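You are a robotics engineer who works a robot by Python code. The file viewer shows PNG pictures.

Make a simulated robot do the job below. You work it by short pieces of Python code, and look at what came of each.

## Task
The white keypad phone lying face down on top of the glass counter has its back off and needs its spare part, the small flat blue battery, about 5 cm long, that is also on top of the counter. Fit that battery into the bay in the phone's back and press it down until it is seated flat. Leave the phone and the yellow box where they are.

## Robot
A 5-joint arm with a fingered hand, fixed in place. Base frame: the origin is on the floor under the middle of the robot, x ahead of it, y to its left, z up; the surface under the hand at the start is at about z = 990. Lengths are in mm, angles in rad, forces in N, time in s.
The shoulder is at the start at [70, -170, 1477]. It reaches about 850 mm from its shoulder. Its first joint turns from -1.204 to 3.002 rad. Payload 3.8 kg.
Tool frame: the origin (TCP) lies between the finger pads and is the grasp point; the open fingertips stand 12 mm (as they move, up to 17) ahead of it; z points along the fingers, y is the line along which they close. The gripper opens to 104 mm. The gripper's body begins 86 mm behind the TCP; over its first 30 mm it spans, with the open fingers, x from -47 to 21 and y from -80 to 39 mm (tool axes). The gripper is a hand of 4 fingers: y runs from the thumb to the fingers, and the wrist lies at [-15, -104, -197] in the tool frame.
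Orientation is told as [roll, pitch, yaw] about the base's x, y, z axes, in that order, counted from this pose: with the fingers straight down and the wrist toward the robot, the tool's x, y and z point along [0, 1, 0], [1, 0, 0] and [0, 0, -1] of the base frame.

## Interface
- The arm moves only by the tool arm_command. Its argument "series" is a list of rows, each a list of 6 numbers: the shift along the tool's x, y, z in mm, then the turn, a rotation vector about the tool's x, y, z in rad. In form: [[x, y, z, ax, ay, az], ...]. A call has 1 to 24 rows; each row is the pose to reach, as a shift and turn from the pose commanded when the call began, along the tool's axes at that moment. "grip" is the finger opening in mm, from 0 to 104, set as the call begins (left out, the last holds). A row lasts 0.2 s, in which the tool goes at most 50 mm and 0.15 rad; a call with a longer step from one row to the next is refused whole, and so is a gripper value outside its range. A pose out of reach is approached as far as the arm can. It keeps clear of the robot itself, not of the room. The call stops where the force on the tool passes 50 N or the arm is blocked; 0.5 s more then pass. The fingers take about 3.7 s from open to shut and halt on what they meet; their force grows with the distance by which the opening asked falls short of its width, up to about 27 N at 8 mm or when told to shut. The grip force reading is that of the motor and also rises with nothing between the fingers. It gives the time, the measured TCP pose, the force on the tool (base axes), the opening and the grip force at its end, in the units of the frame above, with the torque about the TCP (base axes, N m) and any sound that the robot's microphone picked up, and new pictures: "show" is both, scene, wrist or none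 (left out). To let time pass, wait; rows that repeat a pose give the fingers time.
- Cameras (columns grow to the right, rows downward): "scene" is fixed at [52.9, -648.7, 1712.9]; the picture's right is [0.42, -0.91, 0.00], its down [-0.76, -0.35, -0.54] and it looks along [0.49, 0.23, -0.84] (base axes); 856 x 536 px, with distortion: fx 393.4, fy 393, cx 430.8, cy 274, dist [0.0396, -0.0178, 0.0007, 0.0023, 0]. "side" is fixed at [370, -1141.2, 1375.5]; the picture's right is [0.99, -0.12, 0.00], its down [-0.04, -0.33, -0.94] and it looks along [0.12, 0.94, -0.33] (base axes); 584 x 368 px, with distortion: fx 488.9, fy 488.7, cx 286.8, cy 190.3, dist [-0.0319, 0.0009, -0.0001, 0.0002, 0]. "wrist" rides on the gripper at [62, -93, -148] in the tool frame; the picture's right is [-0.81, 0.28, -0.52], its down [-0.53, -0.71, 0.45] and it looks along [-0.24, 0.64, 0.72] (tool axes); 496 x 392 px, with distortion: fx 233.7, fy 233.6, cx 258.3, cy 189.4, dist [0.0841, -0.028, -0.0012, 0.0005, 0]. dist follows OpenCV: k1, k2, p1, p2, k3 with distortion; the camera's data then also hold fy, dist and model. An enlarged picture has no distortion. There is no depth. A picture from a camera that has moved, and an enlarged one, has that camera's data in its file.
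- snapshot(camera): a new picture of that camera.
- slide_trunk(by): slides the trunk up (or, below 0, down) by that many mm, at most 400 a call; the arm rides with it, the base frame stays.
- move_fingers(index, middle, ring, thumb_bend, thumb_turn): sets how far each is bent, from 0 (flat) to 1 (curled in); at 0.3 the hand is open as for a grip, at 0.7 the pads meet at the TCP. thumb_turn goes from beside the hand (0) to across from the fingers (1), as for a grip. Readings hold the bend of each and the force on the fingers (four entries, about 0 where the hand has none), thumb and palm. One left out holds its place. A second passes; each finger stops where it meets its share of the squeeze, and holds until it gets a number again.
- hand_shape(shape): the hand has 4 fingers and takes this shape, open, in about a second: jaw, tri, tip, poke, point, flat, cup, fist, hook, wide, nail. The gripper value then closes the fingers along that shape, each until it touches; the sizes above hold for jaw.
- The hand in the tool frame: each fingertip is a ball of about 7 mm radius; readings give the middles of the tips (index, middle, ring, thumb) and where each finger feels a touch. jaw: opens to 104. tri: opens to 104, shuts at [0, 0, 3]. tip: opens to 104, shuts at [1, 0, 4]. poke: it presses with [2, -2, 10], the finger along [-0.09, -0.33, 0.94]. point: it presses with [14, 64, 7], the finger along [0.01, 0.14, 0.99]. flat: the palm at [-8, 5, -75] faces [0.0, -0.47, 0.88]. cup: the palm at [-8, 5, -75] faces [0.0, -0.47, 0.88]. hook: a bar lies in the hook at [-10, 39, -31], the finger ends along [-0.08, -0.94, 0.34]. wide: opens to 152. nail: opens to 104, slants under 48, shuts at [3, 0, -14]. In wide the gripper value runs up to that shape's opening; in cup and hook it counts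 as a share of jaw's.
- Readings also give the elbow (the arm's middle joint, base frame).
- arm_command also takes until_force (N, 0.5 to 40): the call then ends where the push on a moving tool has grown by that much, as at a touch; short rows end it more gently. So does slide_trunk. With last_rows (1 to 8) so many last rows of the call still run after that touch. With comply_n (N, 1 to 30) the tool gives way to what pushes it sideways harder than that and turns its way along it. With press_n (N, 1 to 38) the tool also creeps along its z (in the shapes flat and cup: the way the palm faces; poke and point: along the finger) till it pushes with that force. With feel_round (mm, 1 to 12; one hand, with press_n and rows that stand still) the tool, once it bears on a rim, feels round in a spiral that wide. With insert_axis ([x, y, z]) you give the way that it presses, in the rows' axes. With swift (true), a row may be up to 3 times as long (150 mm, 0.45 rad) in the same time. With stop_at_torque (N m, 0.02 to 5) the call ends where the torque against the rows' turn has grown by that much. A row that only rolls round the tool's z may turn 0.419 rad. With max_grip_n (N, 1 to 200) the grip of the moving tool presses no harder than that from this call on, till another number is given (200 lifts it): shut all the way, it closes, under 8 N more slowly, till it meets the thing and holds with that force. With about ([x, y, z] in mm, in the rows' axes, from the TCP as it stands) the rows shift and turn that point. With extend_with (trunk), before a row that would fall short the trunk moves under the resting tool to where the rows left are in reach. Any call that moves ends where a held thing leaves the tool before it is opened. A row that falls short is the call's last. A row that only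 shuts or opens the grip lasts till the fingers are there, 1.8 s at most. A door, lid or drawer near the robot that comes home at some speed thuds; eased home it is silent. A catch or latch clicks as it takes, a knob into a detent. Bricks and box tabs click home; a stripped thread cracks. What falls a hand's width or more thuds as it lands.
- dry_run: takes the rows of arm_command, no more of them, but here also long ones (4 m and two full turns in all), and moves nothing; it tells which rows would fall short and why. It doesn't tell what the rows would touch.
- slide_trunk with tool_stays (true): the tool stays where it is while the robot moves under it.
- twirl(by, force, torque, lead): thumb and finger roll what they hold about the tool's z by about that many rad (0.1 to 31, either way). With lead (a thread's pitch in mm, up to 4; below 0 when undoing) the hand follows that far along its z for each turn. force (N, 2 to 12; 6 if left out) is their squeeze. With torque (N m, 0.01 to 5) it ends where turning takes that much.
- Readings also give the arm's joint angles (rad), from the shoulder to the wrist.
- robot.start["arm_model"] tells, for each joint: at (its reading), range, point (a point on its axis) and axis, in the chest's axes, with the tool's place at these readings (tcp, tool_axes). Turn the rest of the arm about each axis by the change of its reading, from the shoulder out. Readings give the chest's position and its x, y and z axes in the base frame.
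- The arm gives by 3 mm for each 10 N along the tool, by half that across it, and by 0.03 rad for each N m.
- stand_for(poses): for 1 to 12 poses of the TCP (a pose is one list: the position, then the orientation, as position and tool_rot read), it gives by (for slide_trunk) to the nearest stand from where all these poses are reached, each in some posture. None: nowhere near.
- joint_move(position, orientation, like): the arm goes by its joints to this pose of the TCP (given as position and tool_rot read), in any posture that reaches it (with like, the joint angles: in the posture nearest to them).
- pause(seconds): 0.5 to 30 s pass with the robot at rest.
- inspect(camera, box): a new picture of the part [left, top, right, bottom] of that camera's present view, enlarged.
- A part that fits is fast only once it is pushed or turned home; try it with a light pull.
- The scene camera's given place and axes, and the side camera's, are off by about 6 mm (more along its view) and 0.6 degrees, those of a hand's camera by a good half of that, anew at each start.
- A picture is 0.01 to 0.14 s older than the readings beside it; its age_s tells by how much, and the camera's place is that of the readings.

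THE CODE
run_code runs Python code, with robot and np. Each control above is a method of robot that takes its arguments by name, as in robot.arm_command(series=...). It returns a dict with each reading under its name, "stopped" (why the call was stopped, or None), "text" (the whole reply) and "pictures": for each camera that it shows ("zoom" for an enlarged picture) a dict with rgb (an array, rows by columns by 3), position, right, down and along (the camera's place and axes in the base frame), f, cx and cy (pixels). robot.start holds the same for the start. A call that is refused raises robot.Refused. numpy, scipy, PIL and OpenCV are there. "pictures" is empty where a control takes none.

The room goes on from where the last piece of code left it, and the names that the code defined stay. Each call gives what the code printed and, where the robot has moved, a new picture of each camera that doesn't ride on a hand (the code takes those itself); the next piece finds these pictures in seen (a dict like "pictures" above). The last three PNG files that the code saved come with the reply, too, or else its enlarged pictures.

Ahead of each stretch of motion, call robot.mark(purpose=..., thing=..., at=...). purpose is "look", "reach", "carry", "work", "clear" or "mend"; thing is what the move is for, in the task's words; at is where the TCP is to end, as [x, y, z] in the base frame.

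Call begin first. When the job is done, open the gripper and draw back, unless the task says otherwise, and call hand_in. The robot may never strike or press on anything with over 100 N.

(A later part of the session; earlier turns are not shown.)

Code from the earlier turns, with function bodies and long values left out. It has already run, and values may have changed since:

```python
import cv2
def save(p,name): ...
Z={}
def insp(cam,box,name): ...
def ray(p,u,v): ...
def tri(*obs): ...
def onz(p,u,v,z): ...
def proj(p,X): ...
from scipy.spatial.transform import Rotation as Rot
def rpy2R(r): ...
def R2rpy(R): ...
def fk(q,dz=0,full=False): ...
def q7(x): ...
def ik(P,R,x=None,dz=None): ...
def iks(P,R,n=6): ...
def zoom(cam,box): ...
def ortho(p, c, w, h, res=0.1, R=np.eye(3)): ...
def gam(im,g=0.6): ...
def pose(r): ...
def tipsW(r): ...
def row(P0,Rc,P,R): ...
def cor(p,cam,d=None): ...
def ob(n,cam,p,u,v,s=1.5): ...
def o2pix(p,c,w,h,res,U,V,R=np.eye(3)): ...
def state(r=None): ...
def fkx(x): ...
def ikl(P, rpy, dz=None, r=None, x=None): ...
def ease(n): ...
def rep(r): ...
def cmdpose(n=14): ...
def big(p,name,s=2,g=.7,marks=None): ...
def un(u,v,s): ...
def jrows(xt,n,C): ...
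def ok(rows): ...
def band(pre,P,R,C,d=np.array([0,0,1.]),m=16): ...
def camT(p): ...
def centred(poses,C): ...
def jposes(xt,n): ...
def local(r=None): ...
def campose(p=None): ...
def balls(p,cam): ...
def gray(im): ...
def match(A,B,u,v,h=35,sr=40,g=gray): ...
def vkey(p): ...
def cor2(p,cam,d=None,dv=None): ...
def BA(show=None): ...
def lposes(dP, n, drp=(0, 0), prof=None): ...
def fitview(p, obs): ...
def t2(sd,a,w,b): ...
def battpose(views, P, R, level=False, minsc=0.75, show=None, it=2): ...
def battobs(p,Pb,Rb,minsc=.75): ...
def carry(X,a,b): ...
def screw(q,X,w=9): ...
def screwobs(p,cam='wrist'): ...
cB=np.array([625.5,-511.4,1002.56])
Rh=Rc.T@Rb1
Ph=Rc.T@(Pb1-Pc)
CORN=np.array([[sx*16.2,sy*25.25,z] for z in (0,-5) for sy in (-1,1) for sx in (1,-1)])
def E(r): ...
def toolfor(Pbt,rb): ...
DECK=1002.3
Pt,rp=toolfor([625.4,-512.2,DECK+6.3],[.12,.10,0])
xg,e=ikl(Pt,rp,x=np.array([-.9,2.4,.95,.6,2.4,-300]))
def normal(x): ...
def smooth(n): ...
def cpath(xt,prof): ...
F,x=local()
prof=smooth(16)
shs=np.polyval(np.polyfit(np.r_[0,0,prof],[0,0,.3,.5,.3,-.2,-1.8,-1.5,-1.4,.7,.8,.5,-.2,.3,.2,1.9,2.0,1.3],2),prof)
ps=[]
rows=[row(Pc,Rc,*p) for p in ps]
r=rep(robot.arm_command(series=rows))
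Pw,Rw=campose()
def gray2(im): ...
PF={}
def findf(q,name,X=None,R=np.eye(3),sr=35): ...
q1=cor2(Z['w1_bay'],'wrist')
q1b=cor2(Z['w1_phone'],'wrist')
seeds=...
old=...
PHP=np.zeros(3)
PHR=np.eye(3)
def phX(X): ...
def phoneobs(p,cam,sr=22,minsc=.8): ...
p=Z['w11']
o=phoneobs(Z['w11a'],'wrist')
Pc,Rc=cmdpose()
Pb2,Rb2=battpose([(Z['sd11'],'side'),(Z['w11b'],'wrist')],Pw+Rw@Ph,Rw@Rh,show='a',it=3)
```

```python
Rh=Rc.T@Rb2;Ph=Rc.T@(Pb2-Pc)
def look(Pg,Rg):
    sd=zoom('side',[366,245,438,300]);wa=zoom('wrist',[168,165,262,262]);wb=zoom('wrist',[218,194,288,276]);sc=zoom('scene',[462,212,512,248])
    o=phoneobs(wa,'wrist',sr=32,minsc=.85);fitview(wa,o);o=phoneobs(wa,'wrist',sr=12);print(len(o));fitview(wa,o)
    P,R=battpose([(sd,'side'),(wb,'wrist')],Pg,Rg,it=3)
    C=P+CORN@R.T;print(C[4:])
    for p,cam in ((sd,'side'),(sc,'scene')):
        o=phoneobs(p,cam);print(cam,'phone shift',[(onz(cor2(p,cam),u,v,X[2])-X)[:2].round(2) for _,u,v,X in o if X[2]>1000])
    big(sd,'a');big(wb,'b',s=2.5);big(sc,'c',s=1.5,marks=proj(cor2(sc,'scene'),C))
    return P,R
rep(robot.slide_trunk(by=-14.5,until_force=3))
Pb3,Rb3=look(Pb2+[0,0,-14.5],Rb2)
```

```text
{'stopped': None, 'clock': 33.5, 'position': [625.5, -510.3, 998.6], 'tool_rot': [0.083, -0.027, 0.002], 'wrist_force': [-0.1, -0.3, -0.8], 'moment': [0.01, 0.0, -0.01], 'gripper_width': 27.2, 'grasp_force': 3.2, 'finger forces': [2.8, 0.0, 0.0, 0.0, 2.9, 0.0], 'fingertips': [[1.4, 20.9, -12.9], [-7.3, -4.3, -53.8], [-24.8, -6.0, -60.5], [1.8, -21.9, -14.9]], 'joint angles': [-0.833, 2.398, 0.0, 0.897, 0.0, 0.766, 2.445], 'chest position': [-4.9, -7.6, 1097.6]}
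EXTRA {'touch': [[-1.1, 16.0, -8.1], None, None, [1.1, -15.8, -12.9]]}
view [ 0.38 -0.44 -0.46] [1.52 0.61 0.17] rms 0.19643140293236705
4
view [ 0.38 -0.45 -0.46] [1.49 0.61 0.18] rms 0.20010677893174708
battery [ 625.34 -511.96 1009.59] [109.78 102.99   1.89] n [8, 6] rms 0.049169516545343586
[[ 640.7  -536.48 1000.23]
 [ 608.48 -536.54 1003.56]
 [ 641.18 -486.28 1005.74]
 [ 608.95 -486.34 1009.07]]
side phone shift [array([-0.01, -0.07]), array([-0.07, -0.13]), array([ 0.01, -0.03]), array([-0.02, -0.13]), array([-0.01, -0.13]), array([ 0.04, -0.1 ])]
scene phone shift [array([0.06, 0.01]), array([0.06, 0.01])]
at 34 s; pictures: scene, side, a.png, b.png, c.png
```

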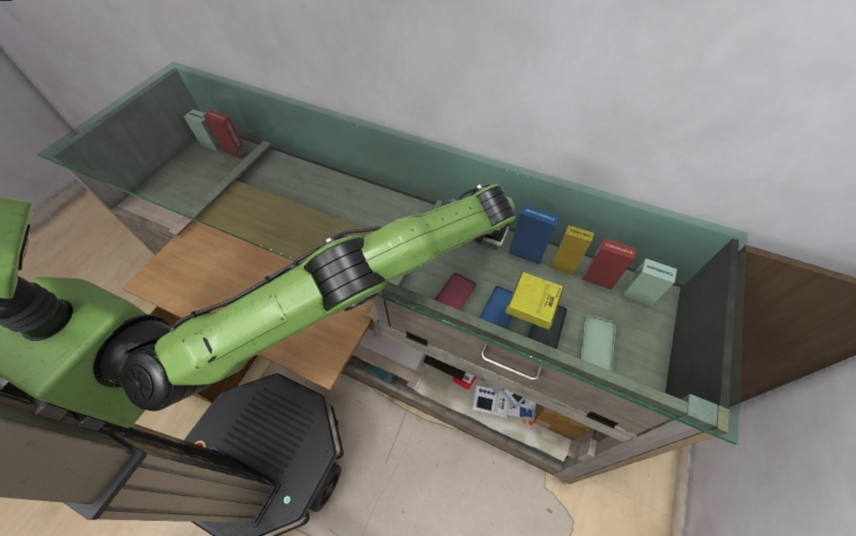

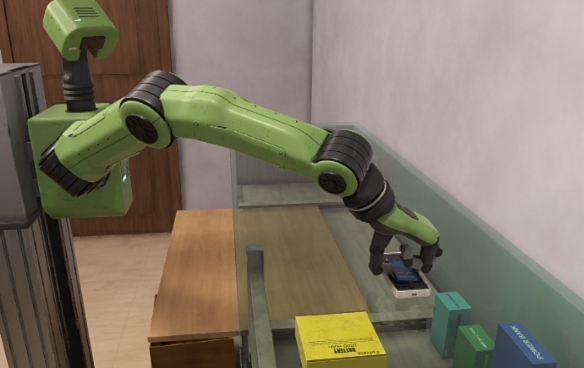

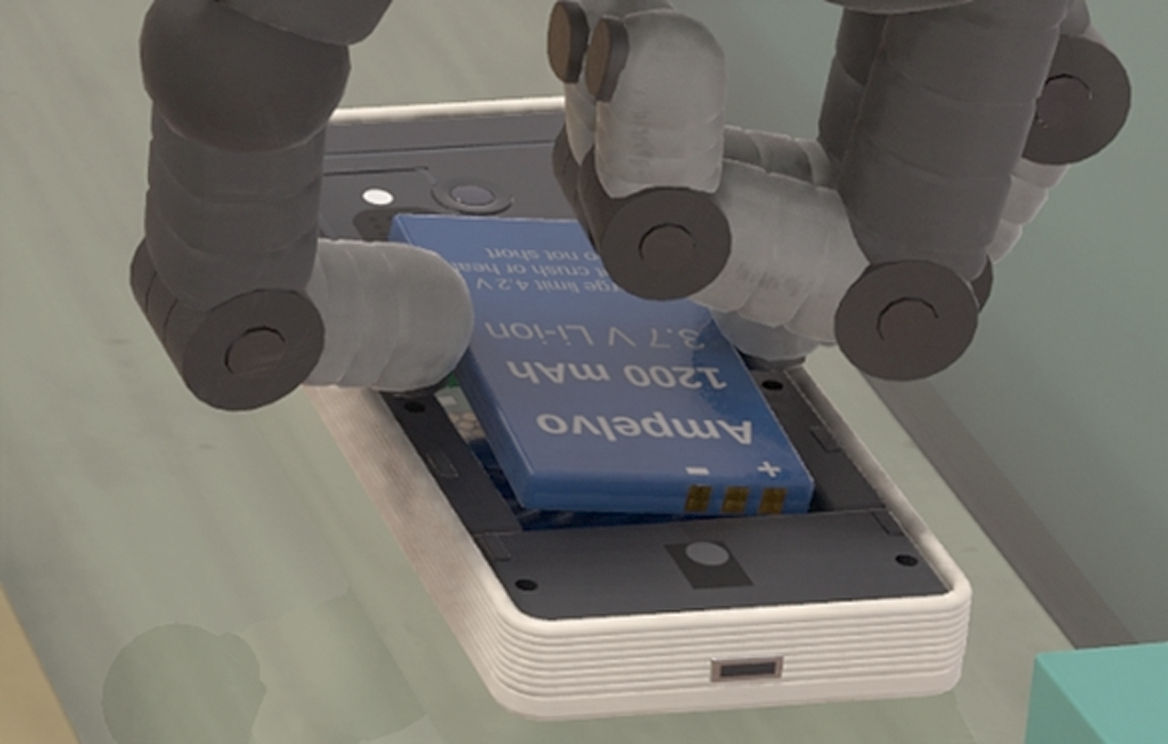

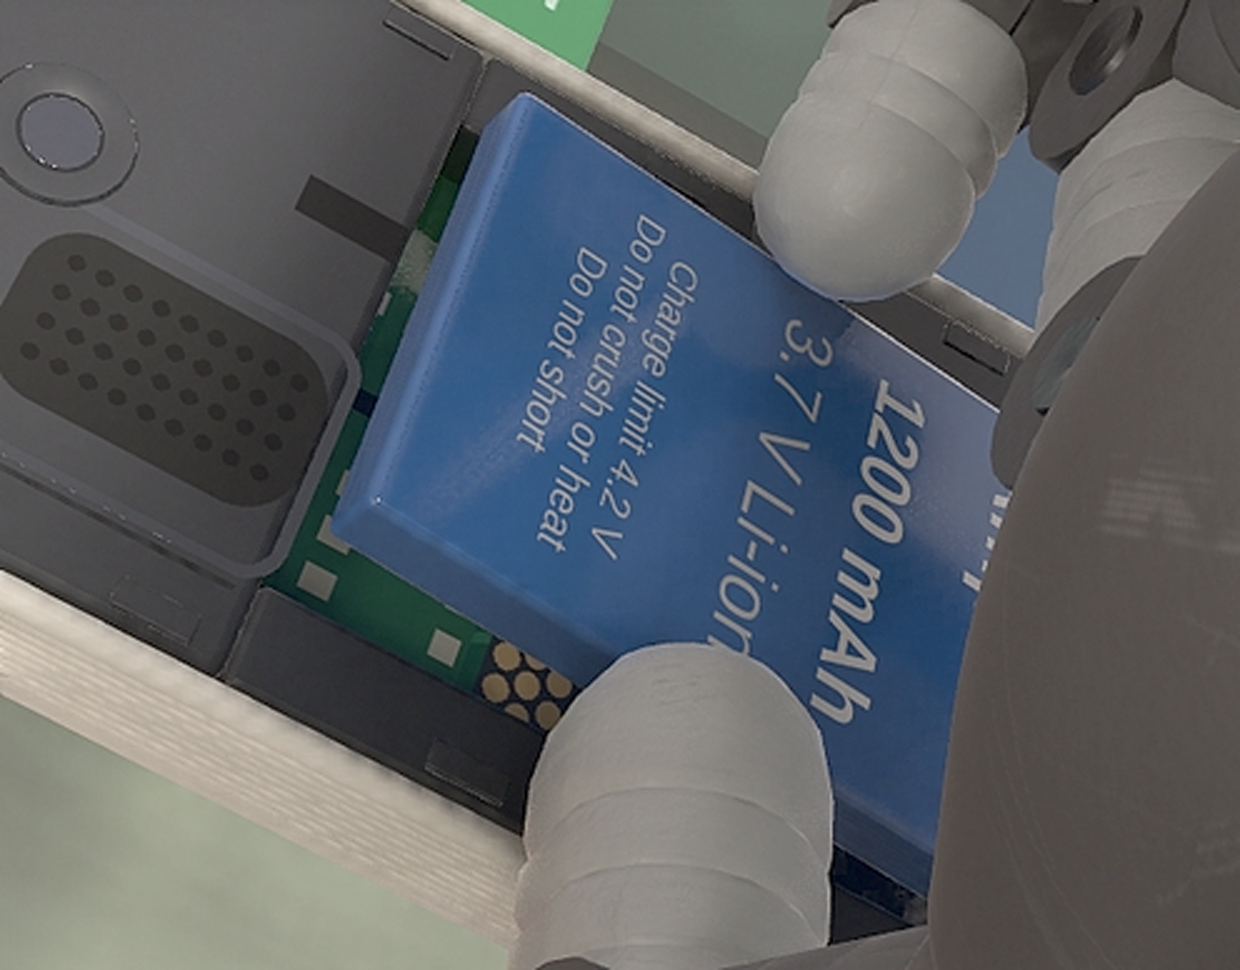

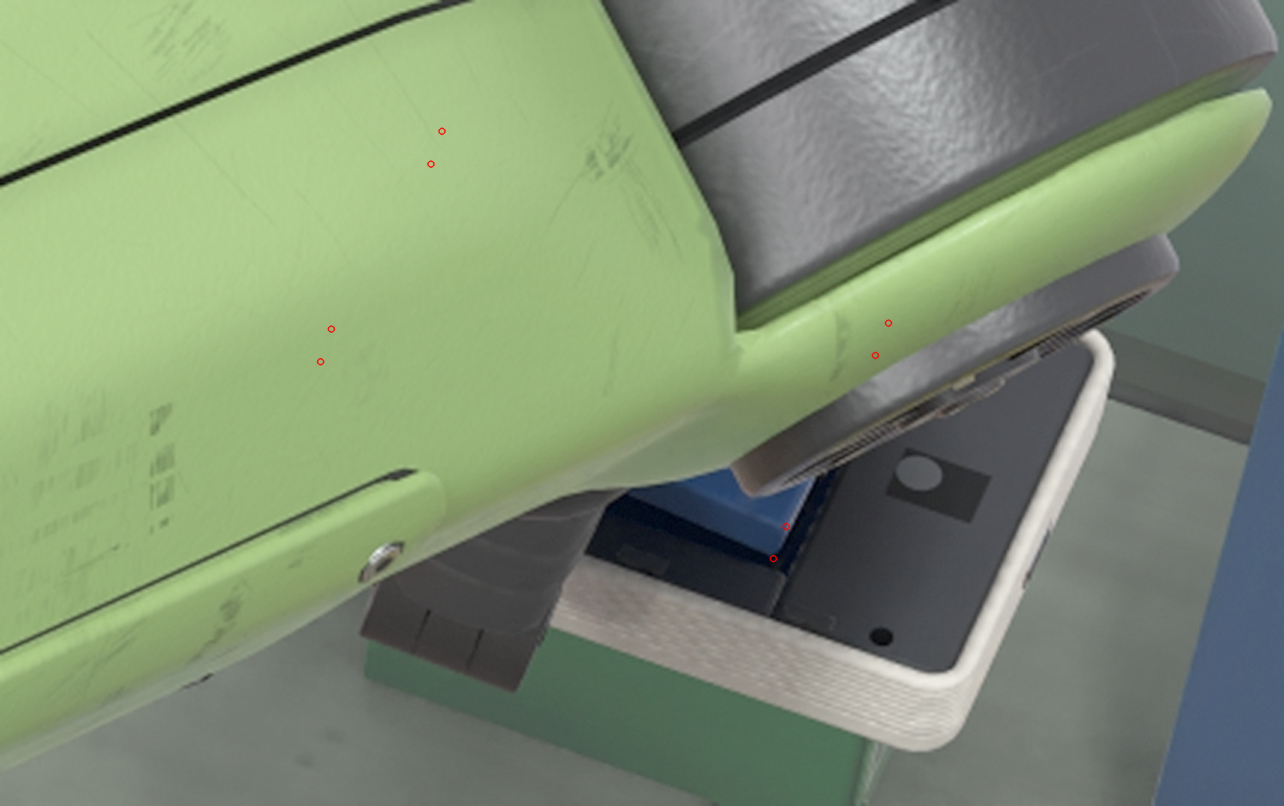

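```python
Pc,Rc=cmdpose(24);print('cmd',Pc,R2rpy(Rc)*1000)
ps=lposes([.6,-1.1,-1.3],2);rows=[row(Pc,Rc,*p) for p in ps];print(R2rpy(ps[-1][1])*1000,ok(rows))
rep(robot.arm_command(series=rows))
Pb4,Rb4=look(Pb3+[.6,-1,-1.3],Rb3)
```

```text
cmd [ 626.23 -510.78  998.52] [ 81.   -23.69  -0.75]
[ 75.76 -23.69  -0.75] True
{'stopped': None, 'clock': 34.4, 'position': [627.2, -511.4, 998.8], 'tool_rot': [0.077, -0.022, 0.002], 'wrist_force': [-0.3, -0.5, -0.5], 'moment': [0.0, 0.01, -0.01], 'gripper_width': 27.2, 'grasp_force': 3.2, 'finger forces': [2.9, 0.1, 0.0, 0.0, 2.8, 0.0], 'fingertips': [[1.4, 20.9, -12.9], [-7.3, -4.3, -53.8], [-24.8, -6.0, -60.5], [1.8, -21.9, -14.9]], 'joint angles': [-0.845, 2.403, 0.0, 0.881, 0.0, 0.773, 2.447], 'chest position': [-5.0, -7.5, 1097.6]}
EXTRA {'touch': [[-0.7, 16.0, -8.1], None, None, [1.9, -16.0, -12.6]], "joints allow a turn about the tool's z of": [0.0, 0.0]}
view [ 0.06  0.   -0.  ] [ -0.09   2.73 -20.67] rms 8.307329530094188
4
view [ 0.6   0.96 -0.3 ] [-1.06  0.9  -0.12] rms 0.2257612317704278
battery [ 625.94 -513.32 1009.07] [105.57 107.81  -2.1 ] n [8, 6] rms 0.08865559883736894
[[ 641.17 -537.93  999.73]
 [ 608.96 -537.87 1003.22]
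 [ 641.85 -487.72 1005.03]
 [ 609.64 -487.65 1008.51]]
side phone shift [array([-0.  , -0.07]), array([-0.02, -0.14]), array([ 0.01, -0.14]), array([ 0.04, -0.11])]
scene phone shift [array([0.06, 0.  ]), array([0.06, 0.  ])]
at 34 s; pictures: scene, side, a.png, b.png, c.png
```

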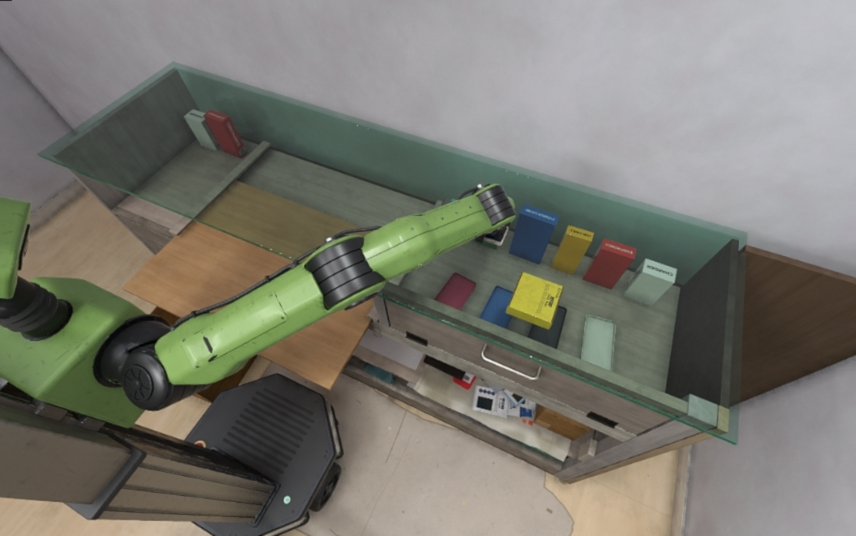

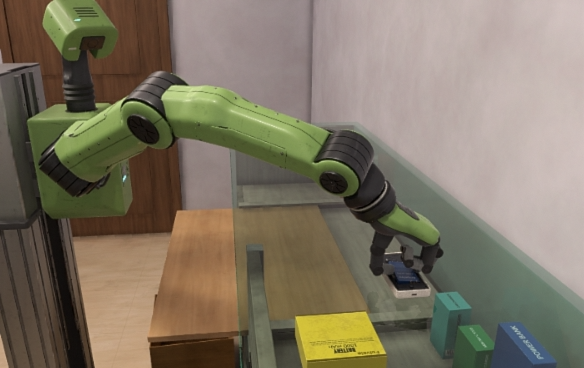

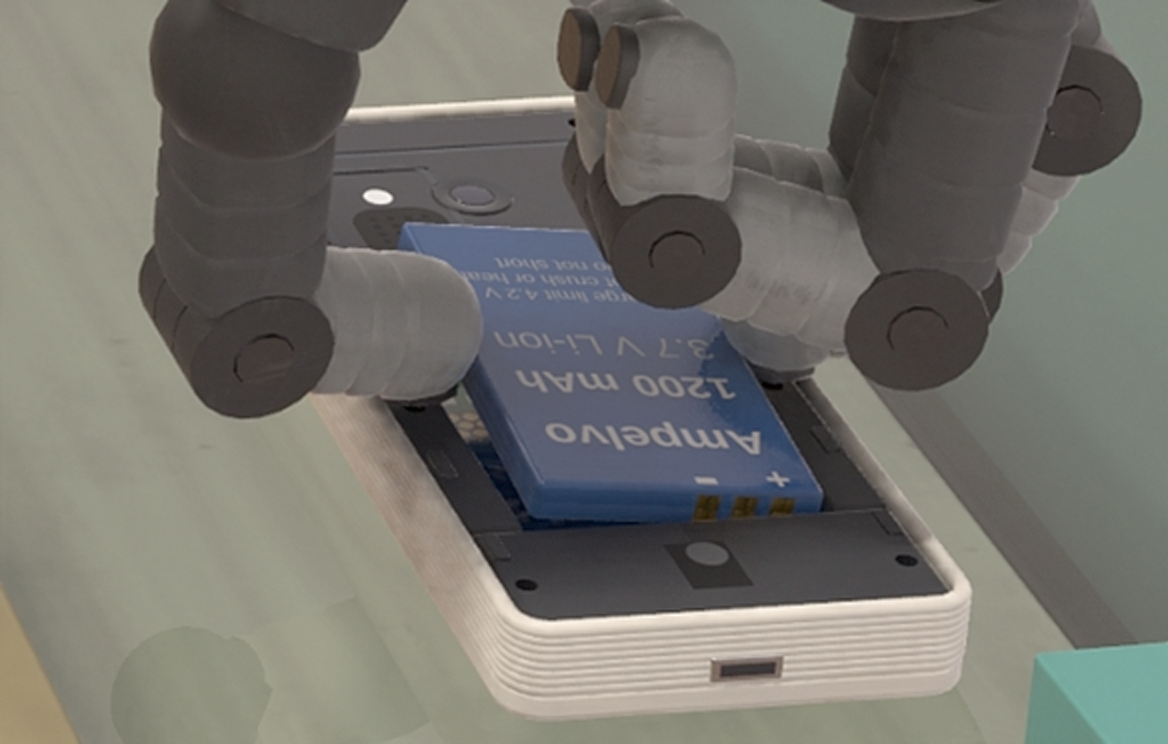

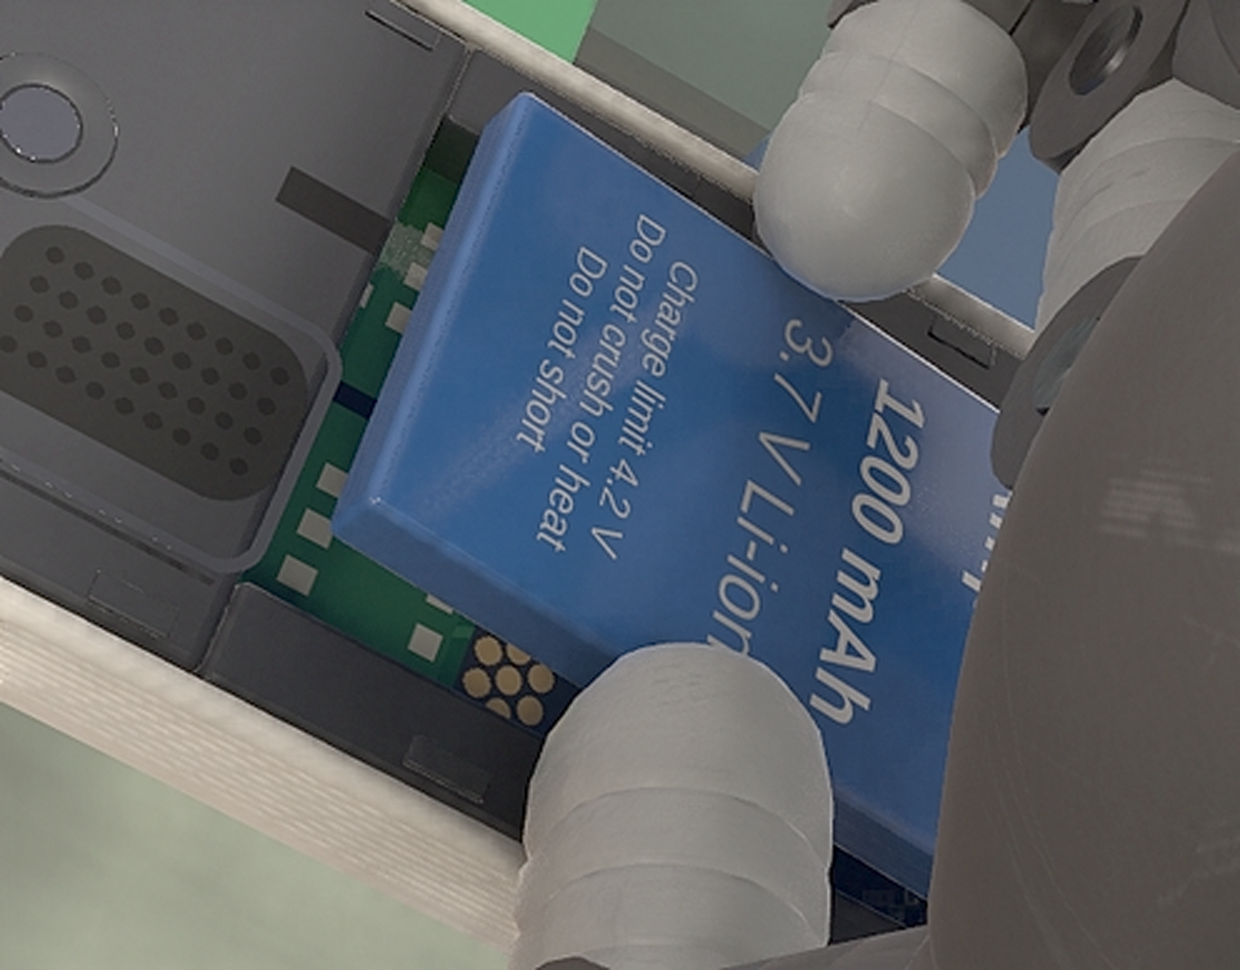

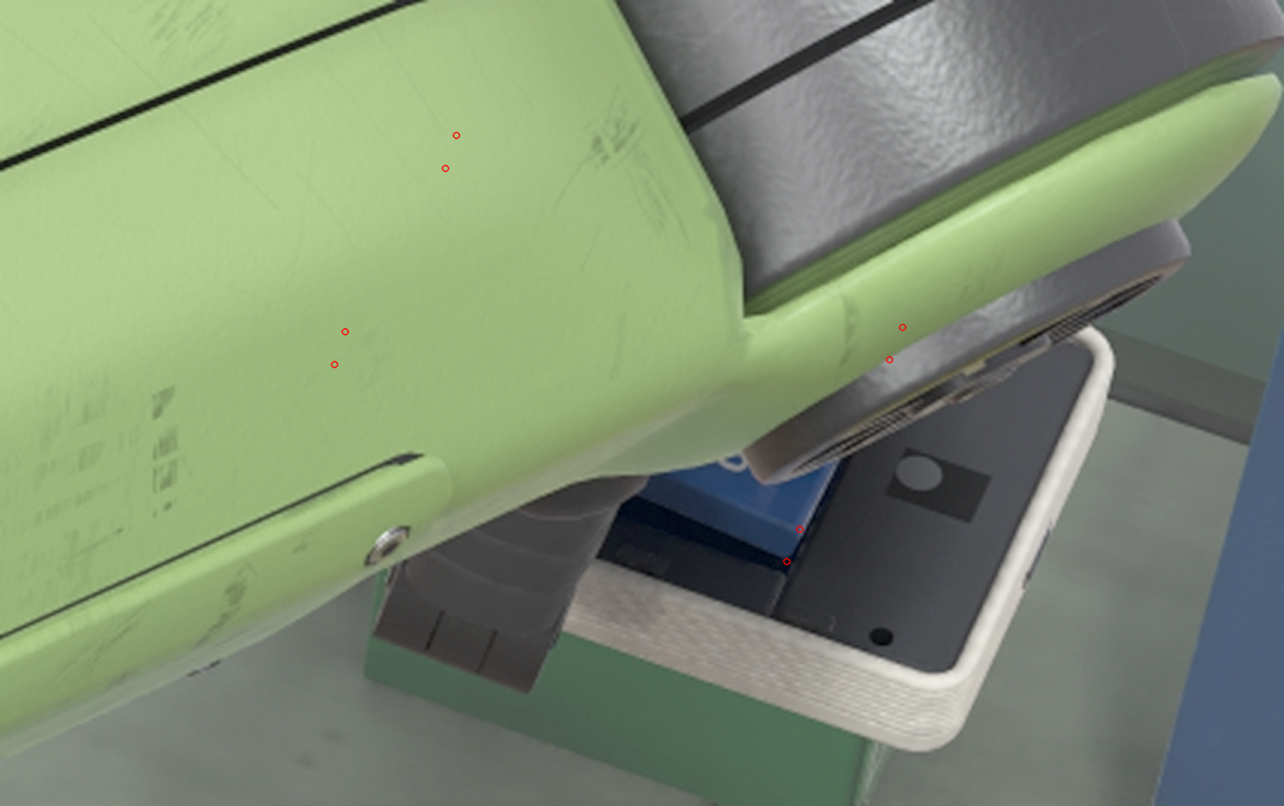

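```python
rep(robot.slide_trunk(by=-1.1))
Pb5,Rb5=look(Pb4+[0,0,-1],Rb4)
```

```text
{'stopped': None, 'clock': 35.0, 'position': [627.7, -511.7, 997.0], 'tool_rot': [0.076, -0.019, 0.001], 'wrist_force': [-0.3, 0.4, 0.0], 'moment': [0.04, -0.02, -0.06], 'gripper_width': 27.2, 'grasp_force': 3.1, 'finger forces': [2.8, 0.0, 0.0, 0.0, 2.9, 0.0], 'fingertips': [[1.4, 20.9, -12.9], [-7.3, -4.3, -53.8], [-24.8, -6.0, -60.5], [1.8, -21.9, -14.9]], 'joint angles': [-0.848, 2.403, 0.0, 0.881, 0.0, 0.771, 2.447], 'chest position': [-4.9, -7.4, 1097.6]}
EXTRA {'touch': [[-0.9, 15.7, -7.7], None, None, [1.8, -16.3, -13.4]]}
view [-0.55 -0.25 -0.36] [  0.8    0.66 -19.68] rms 8.561163089208723
4
view [-0.11  0.55 -0.89] [-0.43 -0.71 -0.69] rms 0.18748809947611766
battery [ 626.63 -513.14 1007.52] [ 87.02 112.29  -2.6 ] n [8, 6] rms 0.18990410527180307
[[ 641.86 -537.9   998.58]
 [ 609.67 -537.82 1002.21]
 [ 642.49 -487.6  1002.94]
 [ 610.29 -487.51 1006.57]]
side phone shift [array([ 0.05, -0.21]), array([-0.01, -0.27]), array([-0.01, -0.26]), array([ 0.04, -0.24])]
scene phone shift [array([ 0.07, -0.13]), array([ 0.07, -0.14])]
at 35 s; pictures: scene, side, a.png, b.png, c.png
```

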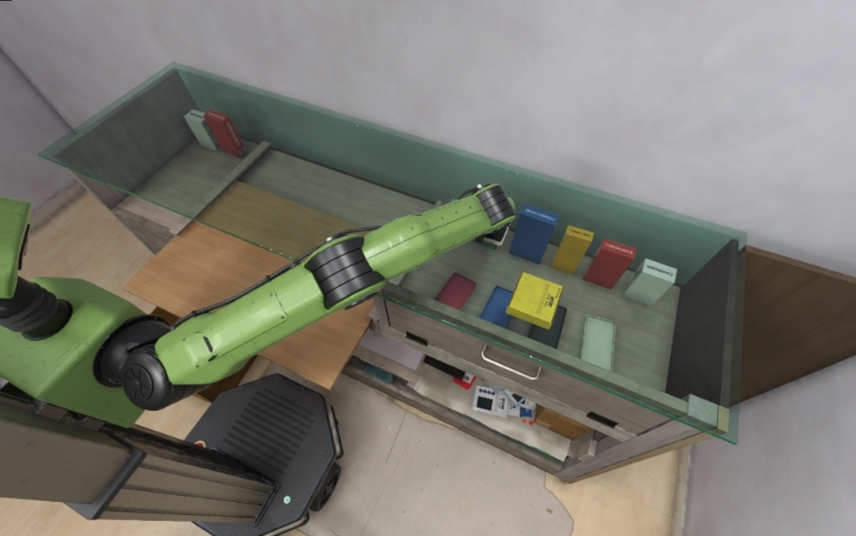

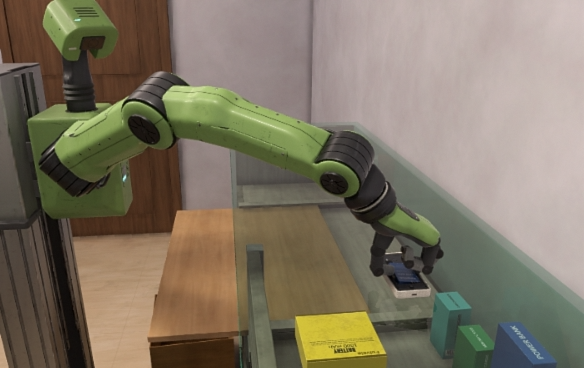

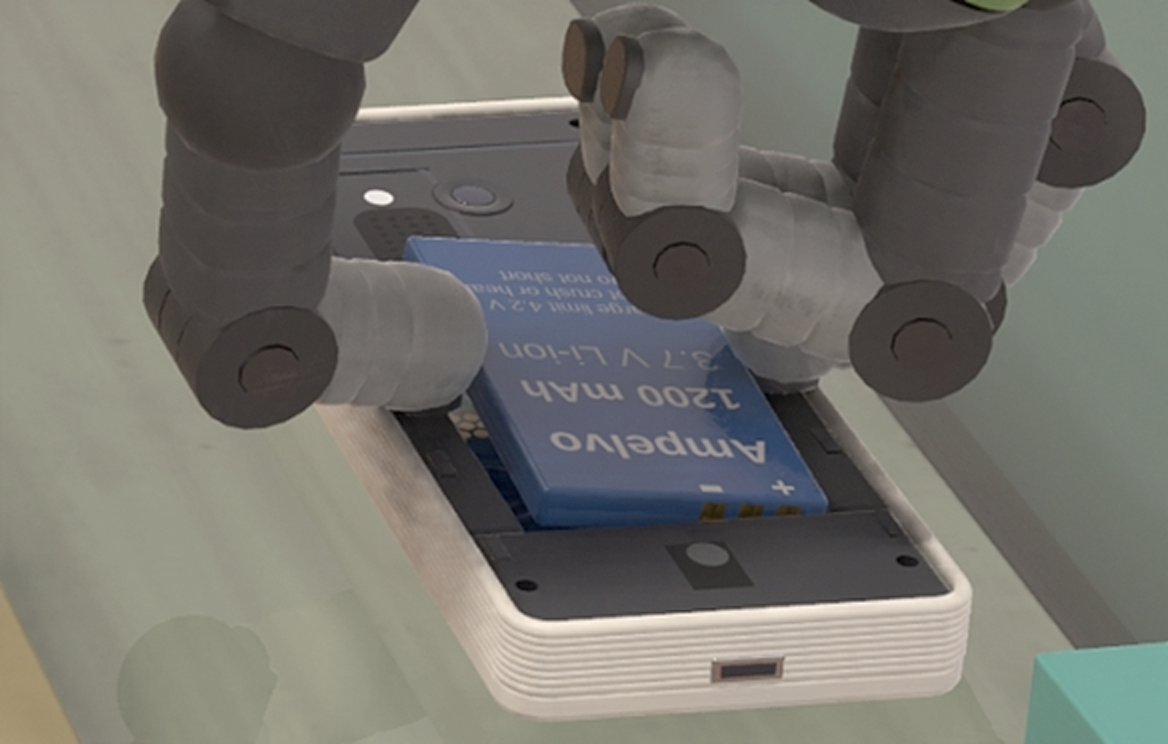

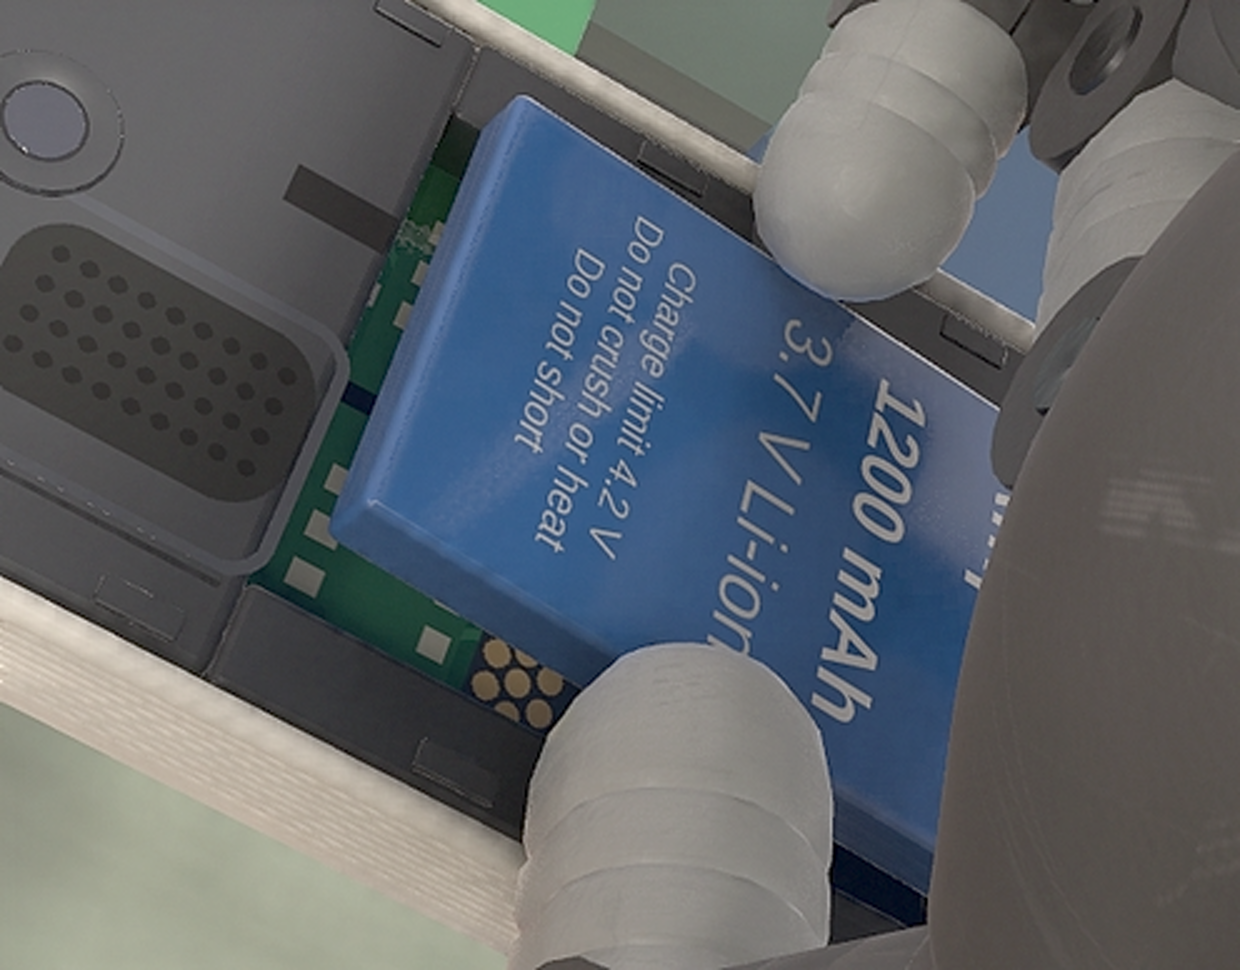

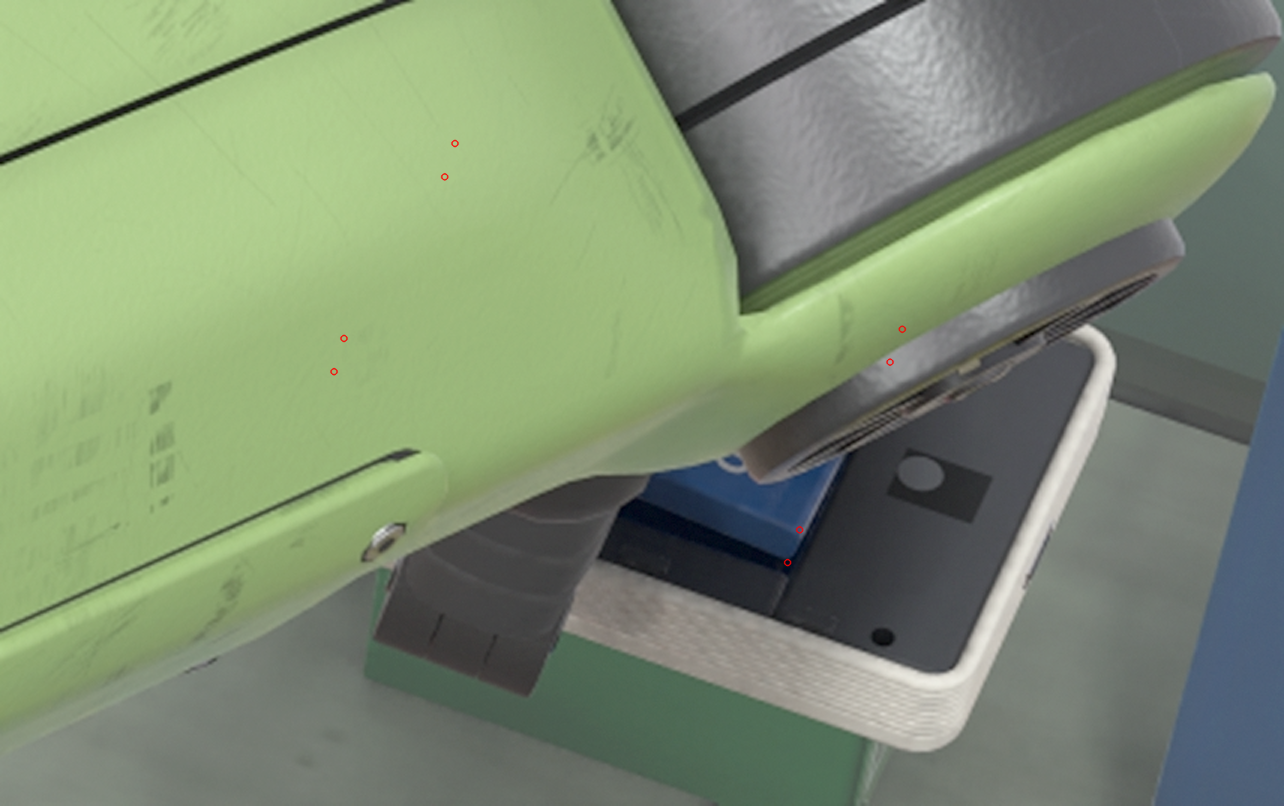

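```python
PHP=np.array([0,-.14,0])
Pc,Rc=cmdpose(24);print('cmd',Pc,R2rpy(Rc)*1000)
ps=lposes([-1.0,.3,-.6],2);rows=[row(Pc,Rc,*p) for p in ps];print(R2rpy(ps[-1][1])*1000,ok(rows))
rep(robot.arm_command(series=rows))
Pb6,Rb6=look(Pb5+[-1,.3,-.6],Rb5)
```

```text
cmd [ 626.93 -512.29  996.59] [ 74.8  -23.59  -1.35]
[ 78.69 -23.59  -1.35] True
{'stopped': None, 'clock': 35.4, 'position': [625.6, -511.3, 997.3], 'tool_rot': [0.077, -0.019, 0.002], 'wrist_force': [-0.5, 1.0, 0.5], 'moment': [0.03, 0.03, 0.02], 'gripper_width': 27.2, 'grasp_force': 3.3, 'finger forces': [3.0, 0.1, 0.0, 0.0, 3.1, 0.0], 'fingertips': [[1.4, 20.9, -12.9], [-7.3, -4.3, -53.8], [-24.8, -6.0, -60.5], [1.8, -21.9, -14.9]], 'joint angles': [-0.845, 2.402, 0.0, 0.887, 0.0, 0.77, 2.445], 'chest position': [-5.0, -7.5, 1097.6]}
EXTRA {'touch': [[-1.3, 15.8, -8.0], None, None, [2.2, -17.0, -12.8]], "joints allow a turn about the tool's z of": [0.0, 0.0]}
view [0.84 0.65 0.51] [ 0.18  0.39 -3.29] rms 0.362853536252694
4
view [0.84 0.65 0.52] [ 0.19  0.41 -3.26] rms 0.3598690169494918
battery [ 625.84 -513.14 1007.24] [100.94 110.17  -1.54] n [8, 6] rms 0.7041547279587334
[[ 641.08 -537.78  997.98]
 [ 608.87 -537.73 1001.54]
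 [ 641.71 -487.54 1003.04]
 [ 609.51 -487.49 1006.6 ]]
side phone shift [array([-0.15, -0.15]), array([-0.39, -0.35]), array([-0.43, -0.16]), array([-0.38, -0.21])]
scene phone shift [array([-0.37, -0.02]), array([-0.36, -0.08])]
at 35 s; pictures: scene, side, a.png, b.png, c.png
```

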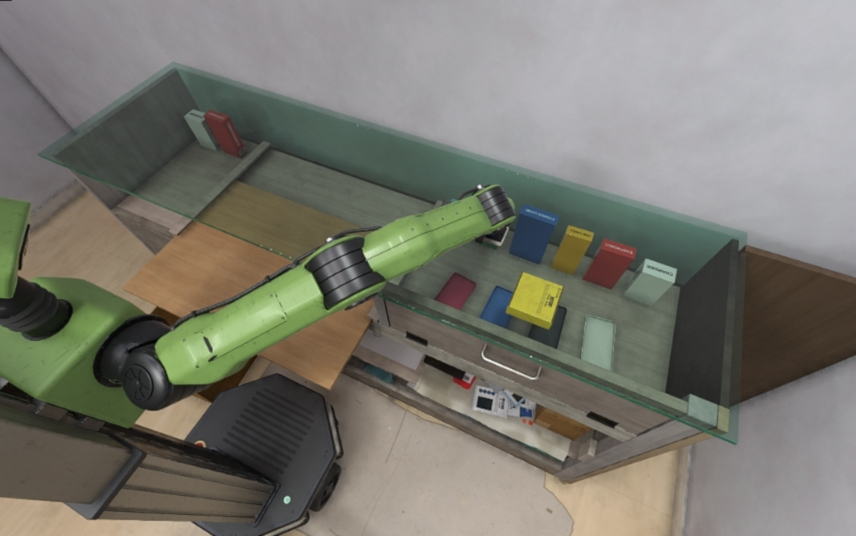

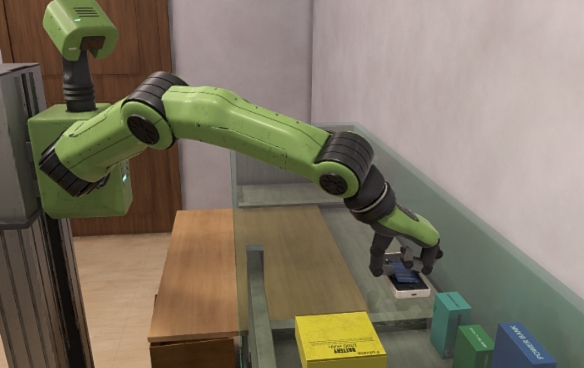

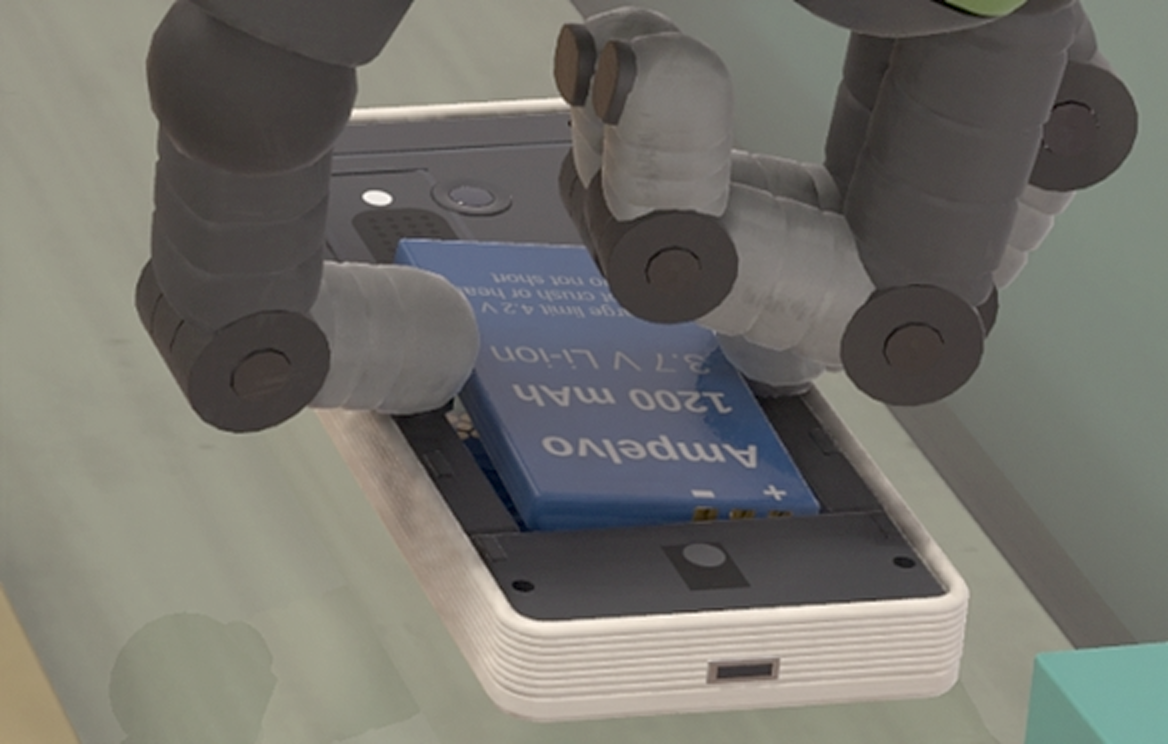

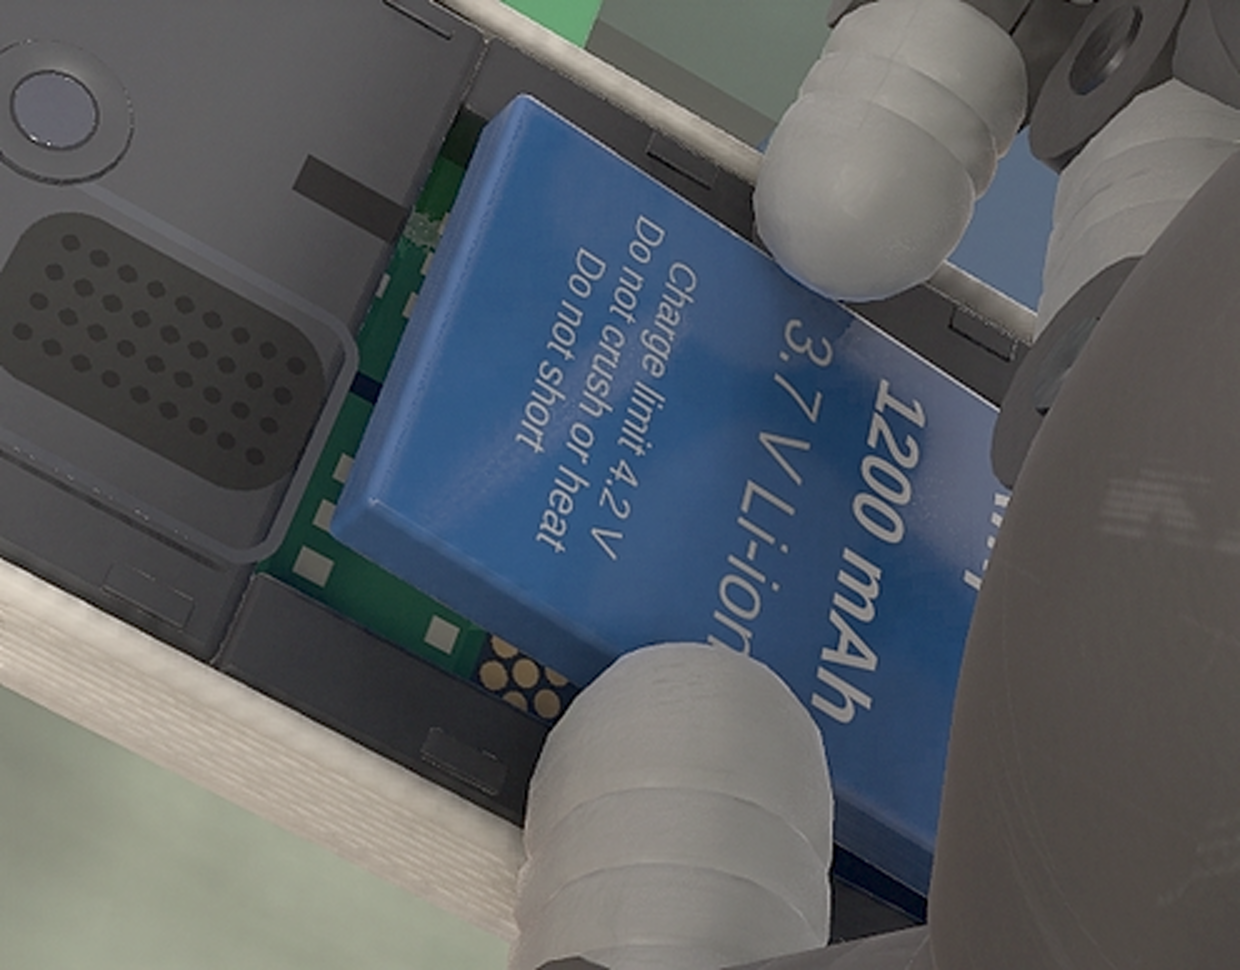

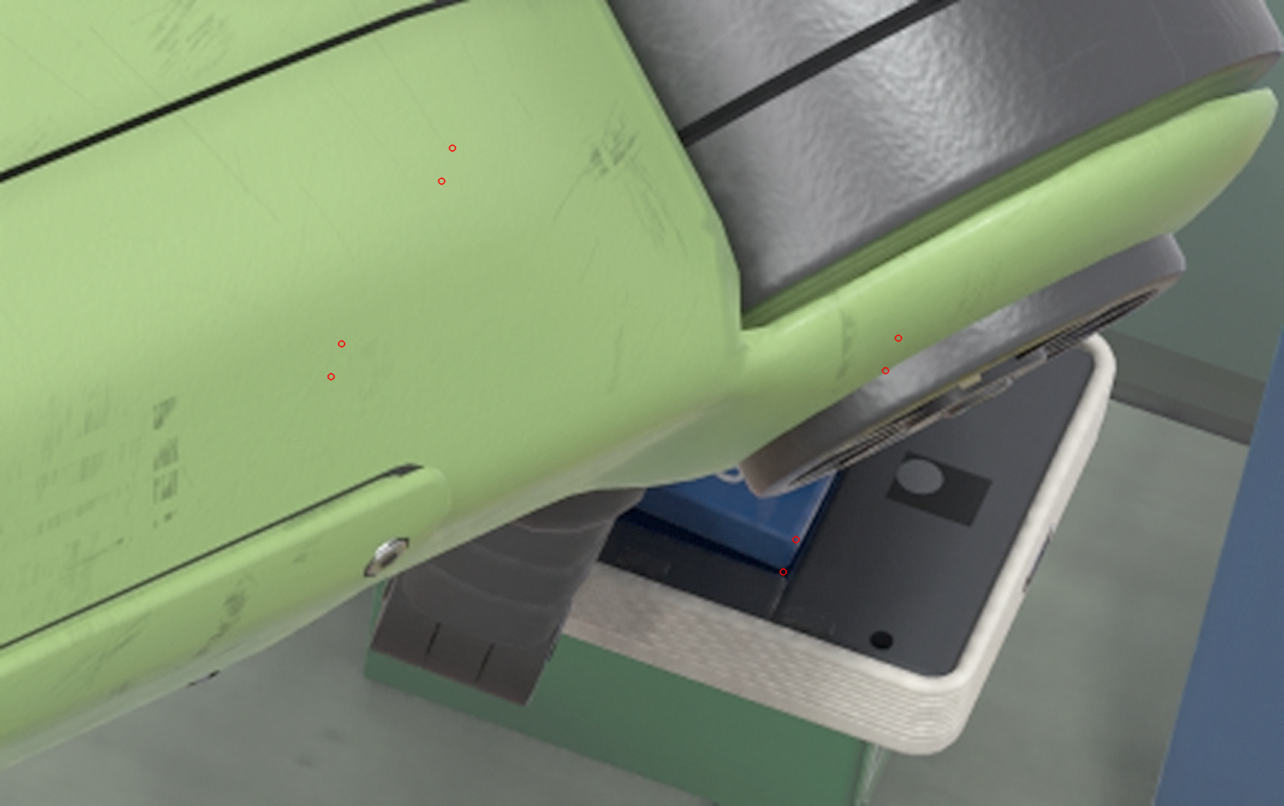

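```python
robot.mark(purpose='clear',thing='the small flat blue battery',at=[626,-512,1030])
rep(robot.arm_command(series=[[0]*6]*2,grip=39))
PHP=np.array([-.3,-.2,0])
Pb7,Rb7=look(np.array([625.3,-512.6,1003.]),np.eye(3))
```

```text
{'stopped': None, 'clock': 36.7, 'position': [625.6, -511.2, 997.7], 'tool_rot': [0.077, -0.019, 0.002], 'wrist_force': [-0.5, -0.7, 0.4], 'moment': [0.01, 0.01, -0.01], 'gripper_width': 39.6, 'grasp_force': 0.0, 'finger forces': [0.1, 0.1, 0.1, 0.0, 1.2, 0.0], 'fingertips': [[1.3, 27.5, -12.9], [-7.3, -4.3, -53.8], [-24.8, -6.0, -60.5], [2.5, -29.3, -15.1]], 'joint angles': [-0.845, 2.402, 0.0, 0.885, 0.0, 0.771, 2.445], 'chest position': [-5.0, -7.4, 1097.6]}
EXTRA {'mean force': [0.46, -0.11, 0.58], 'touch': [None, None, None, [-1.3, -28.7, -9.0]], "joints allow a turn about the tool's z of": [0.0, 0.0]}
Traceback (most recent call last):
  File "code42", line 5, in <module>
    Pb7,Rb7=look(np.array([625.3,-512.6,1003.]),np.eye(3))
            ~~~~^^^^^^^^^^^^^^^^^^^^^^^^^^^^^^^^^^^^^^^^^^
  File "code38", line 5, in look
    o=phoneobs(wa,'wrist',sr=32,minsc=.85);fitview(wa,o);o=phoneobs(wa,'wrist',sr=12);print(len(o));fitview(wa,o)
                                           ~~~~~~~^^^^^^
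  File "code24", line 6, in fitview
    s=least_squares(f,np.zeros(6),x_scale=sv,loss='soft_l1');VIEW[vkey(p)]=s.x
  File "code24", line 5, in f
    def f(d): return np.r_[np.concatenate([(proj(cor2(q,'wrist',None,d),X)[0]-[u,v])/.6 for q,u,v,X in obs]),d/sv]
                           ~~~~~~~~~~~~~~^^^^^^^^^^^^^^^^^^^^^^^^^^^^^^^^^^^^^^^^^^^^^^^^^^^^^^^^^^^^^^^^^^^
ValueError: need at least one array to concatenate
at 37 s; pictures: scene, side, 741_zoom.png, 742_zoom.png, 743_zoom.png
```

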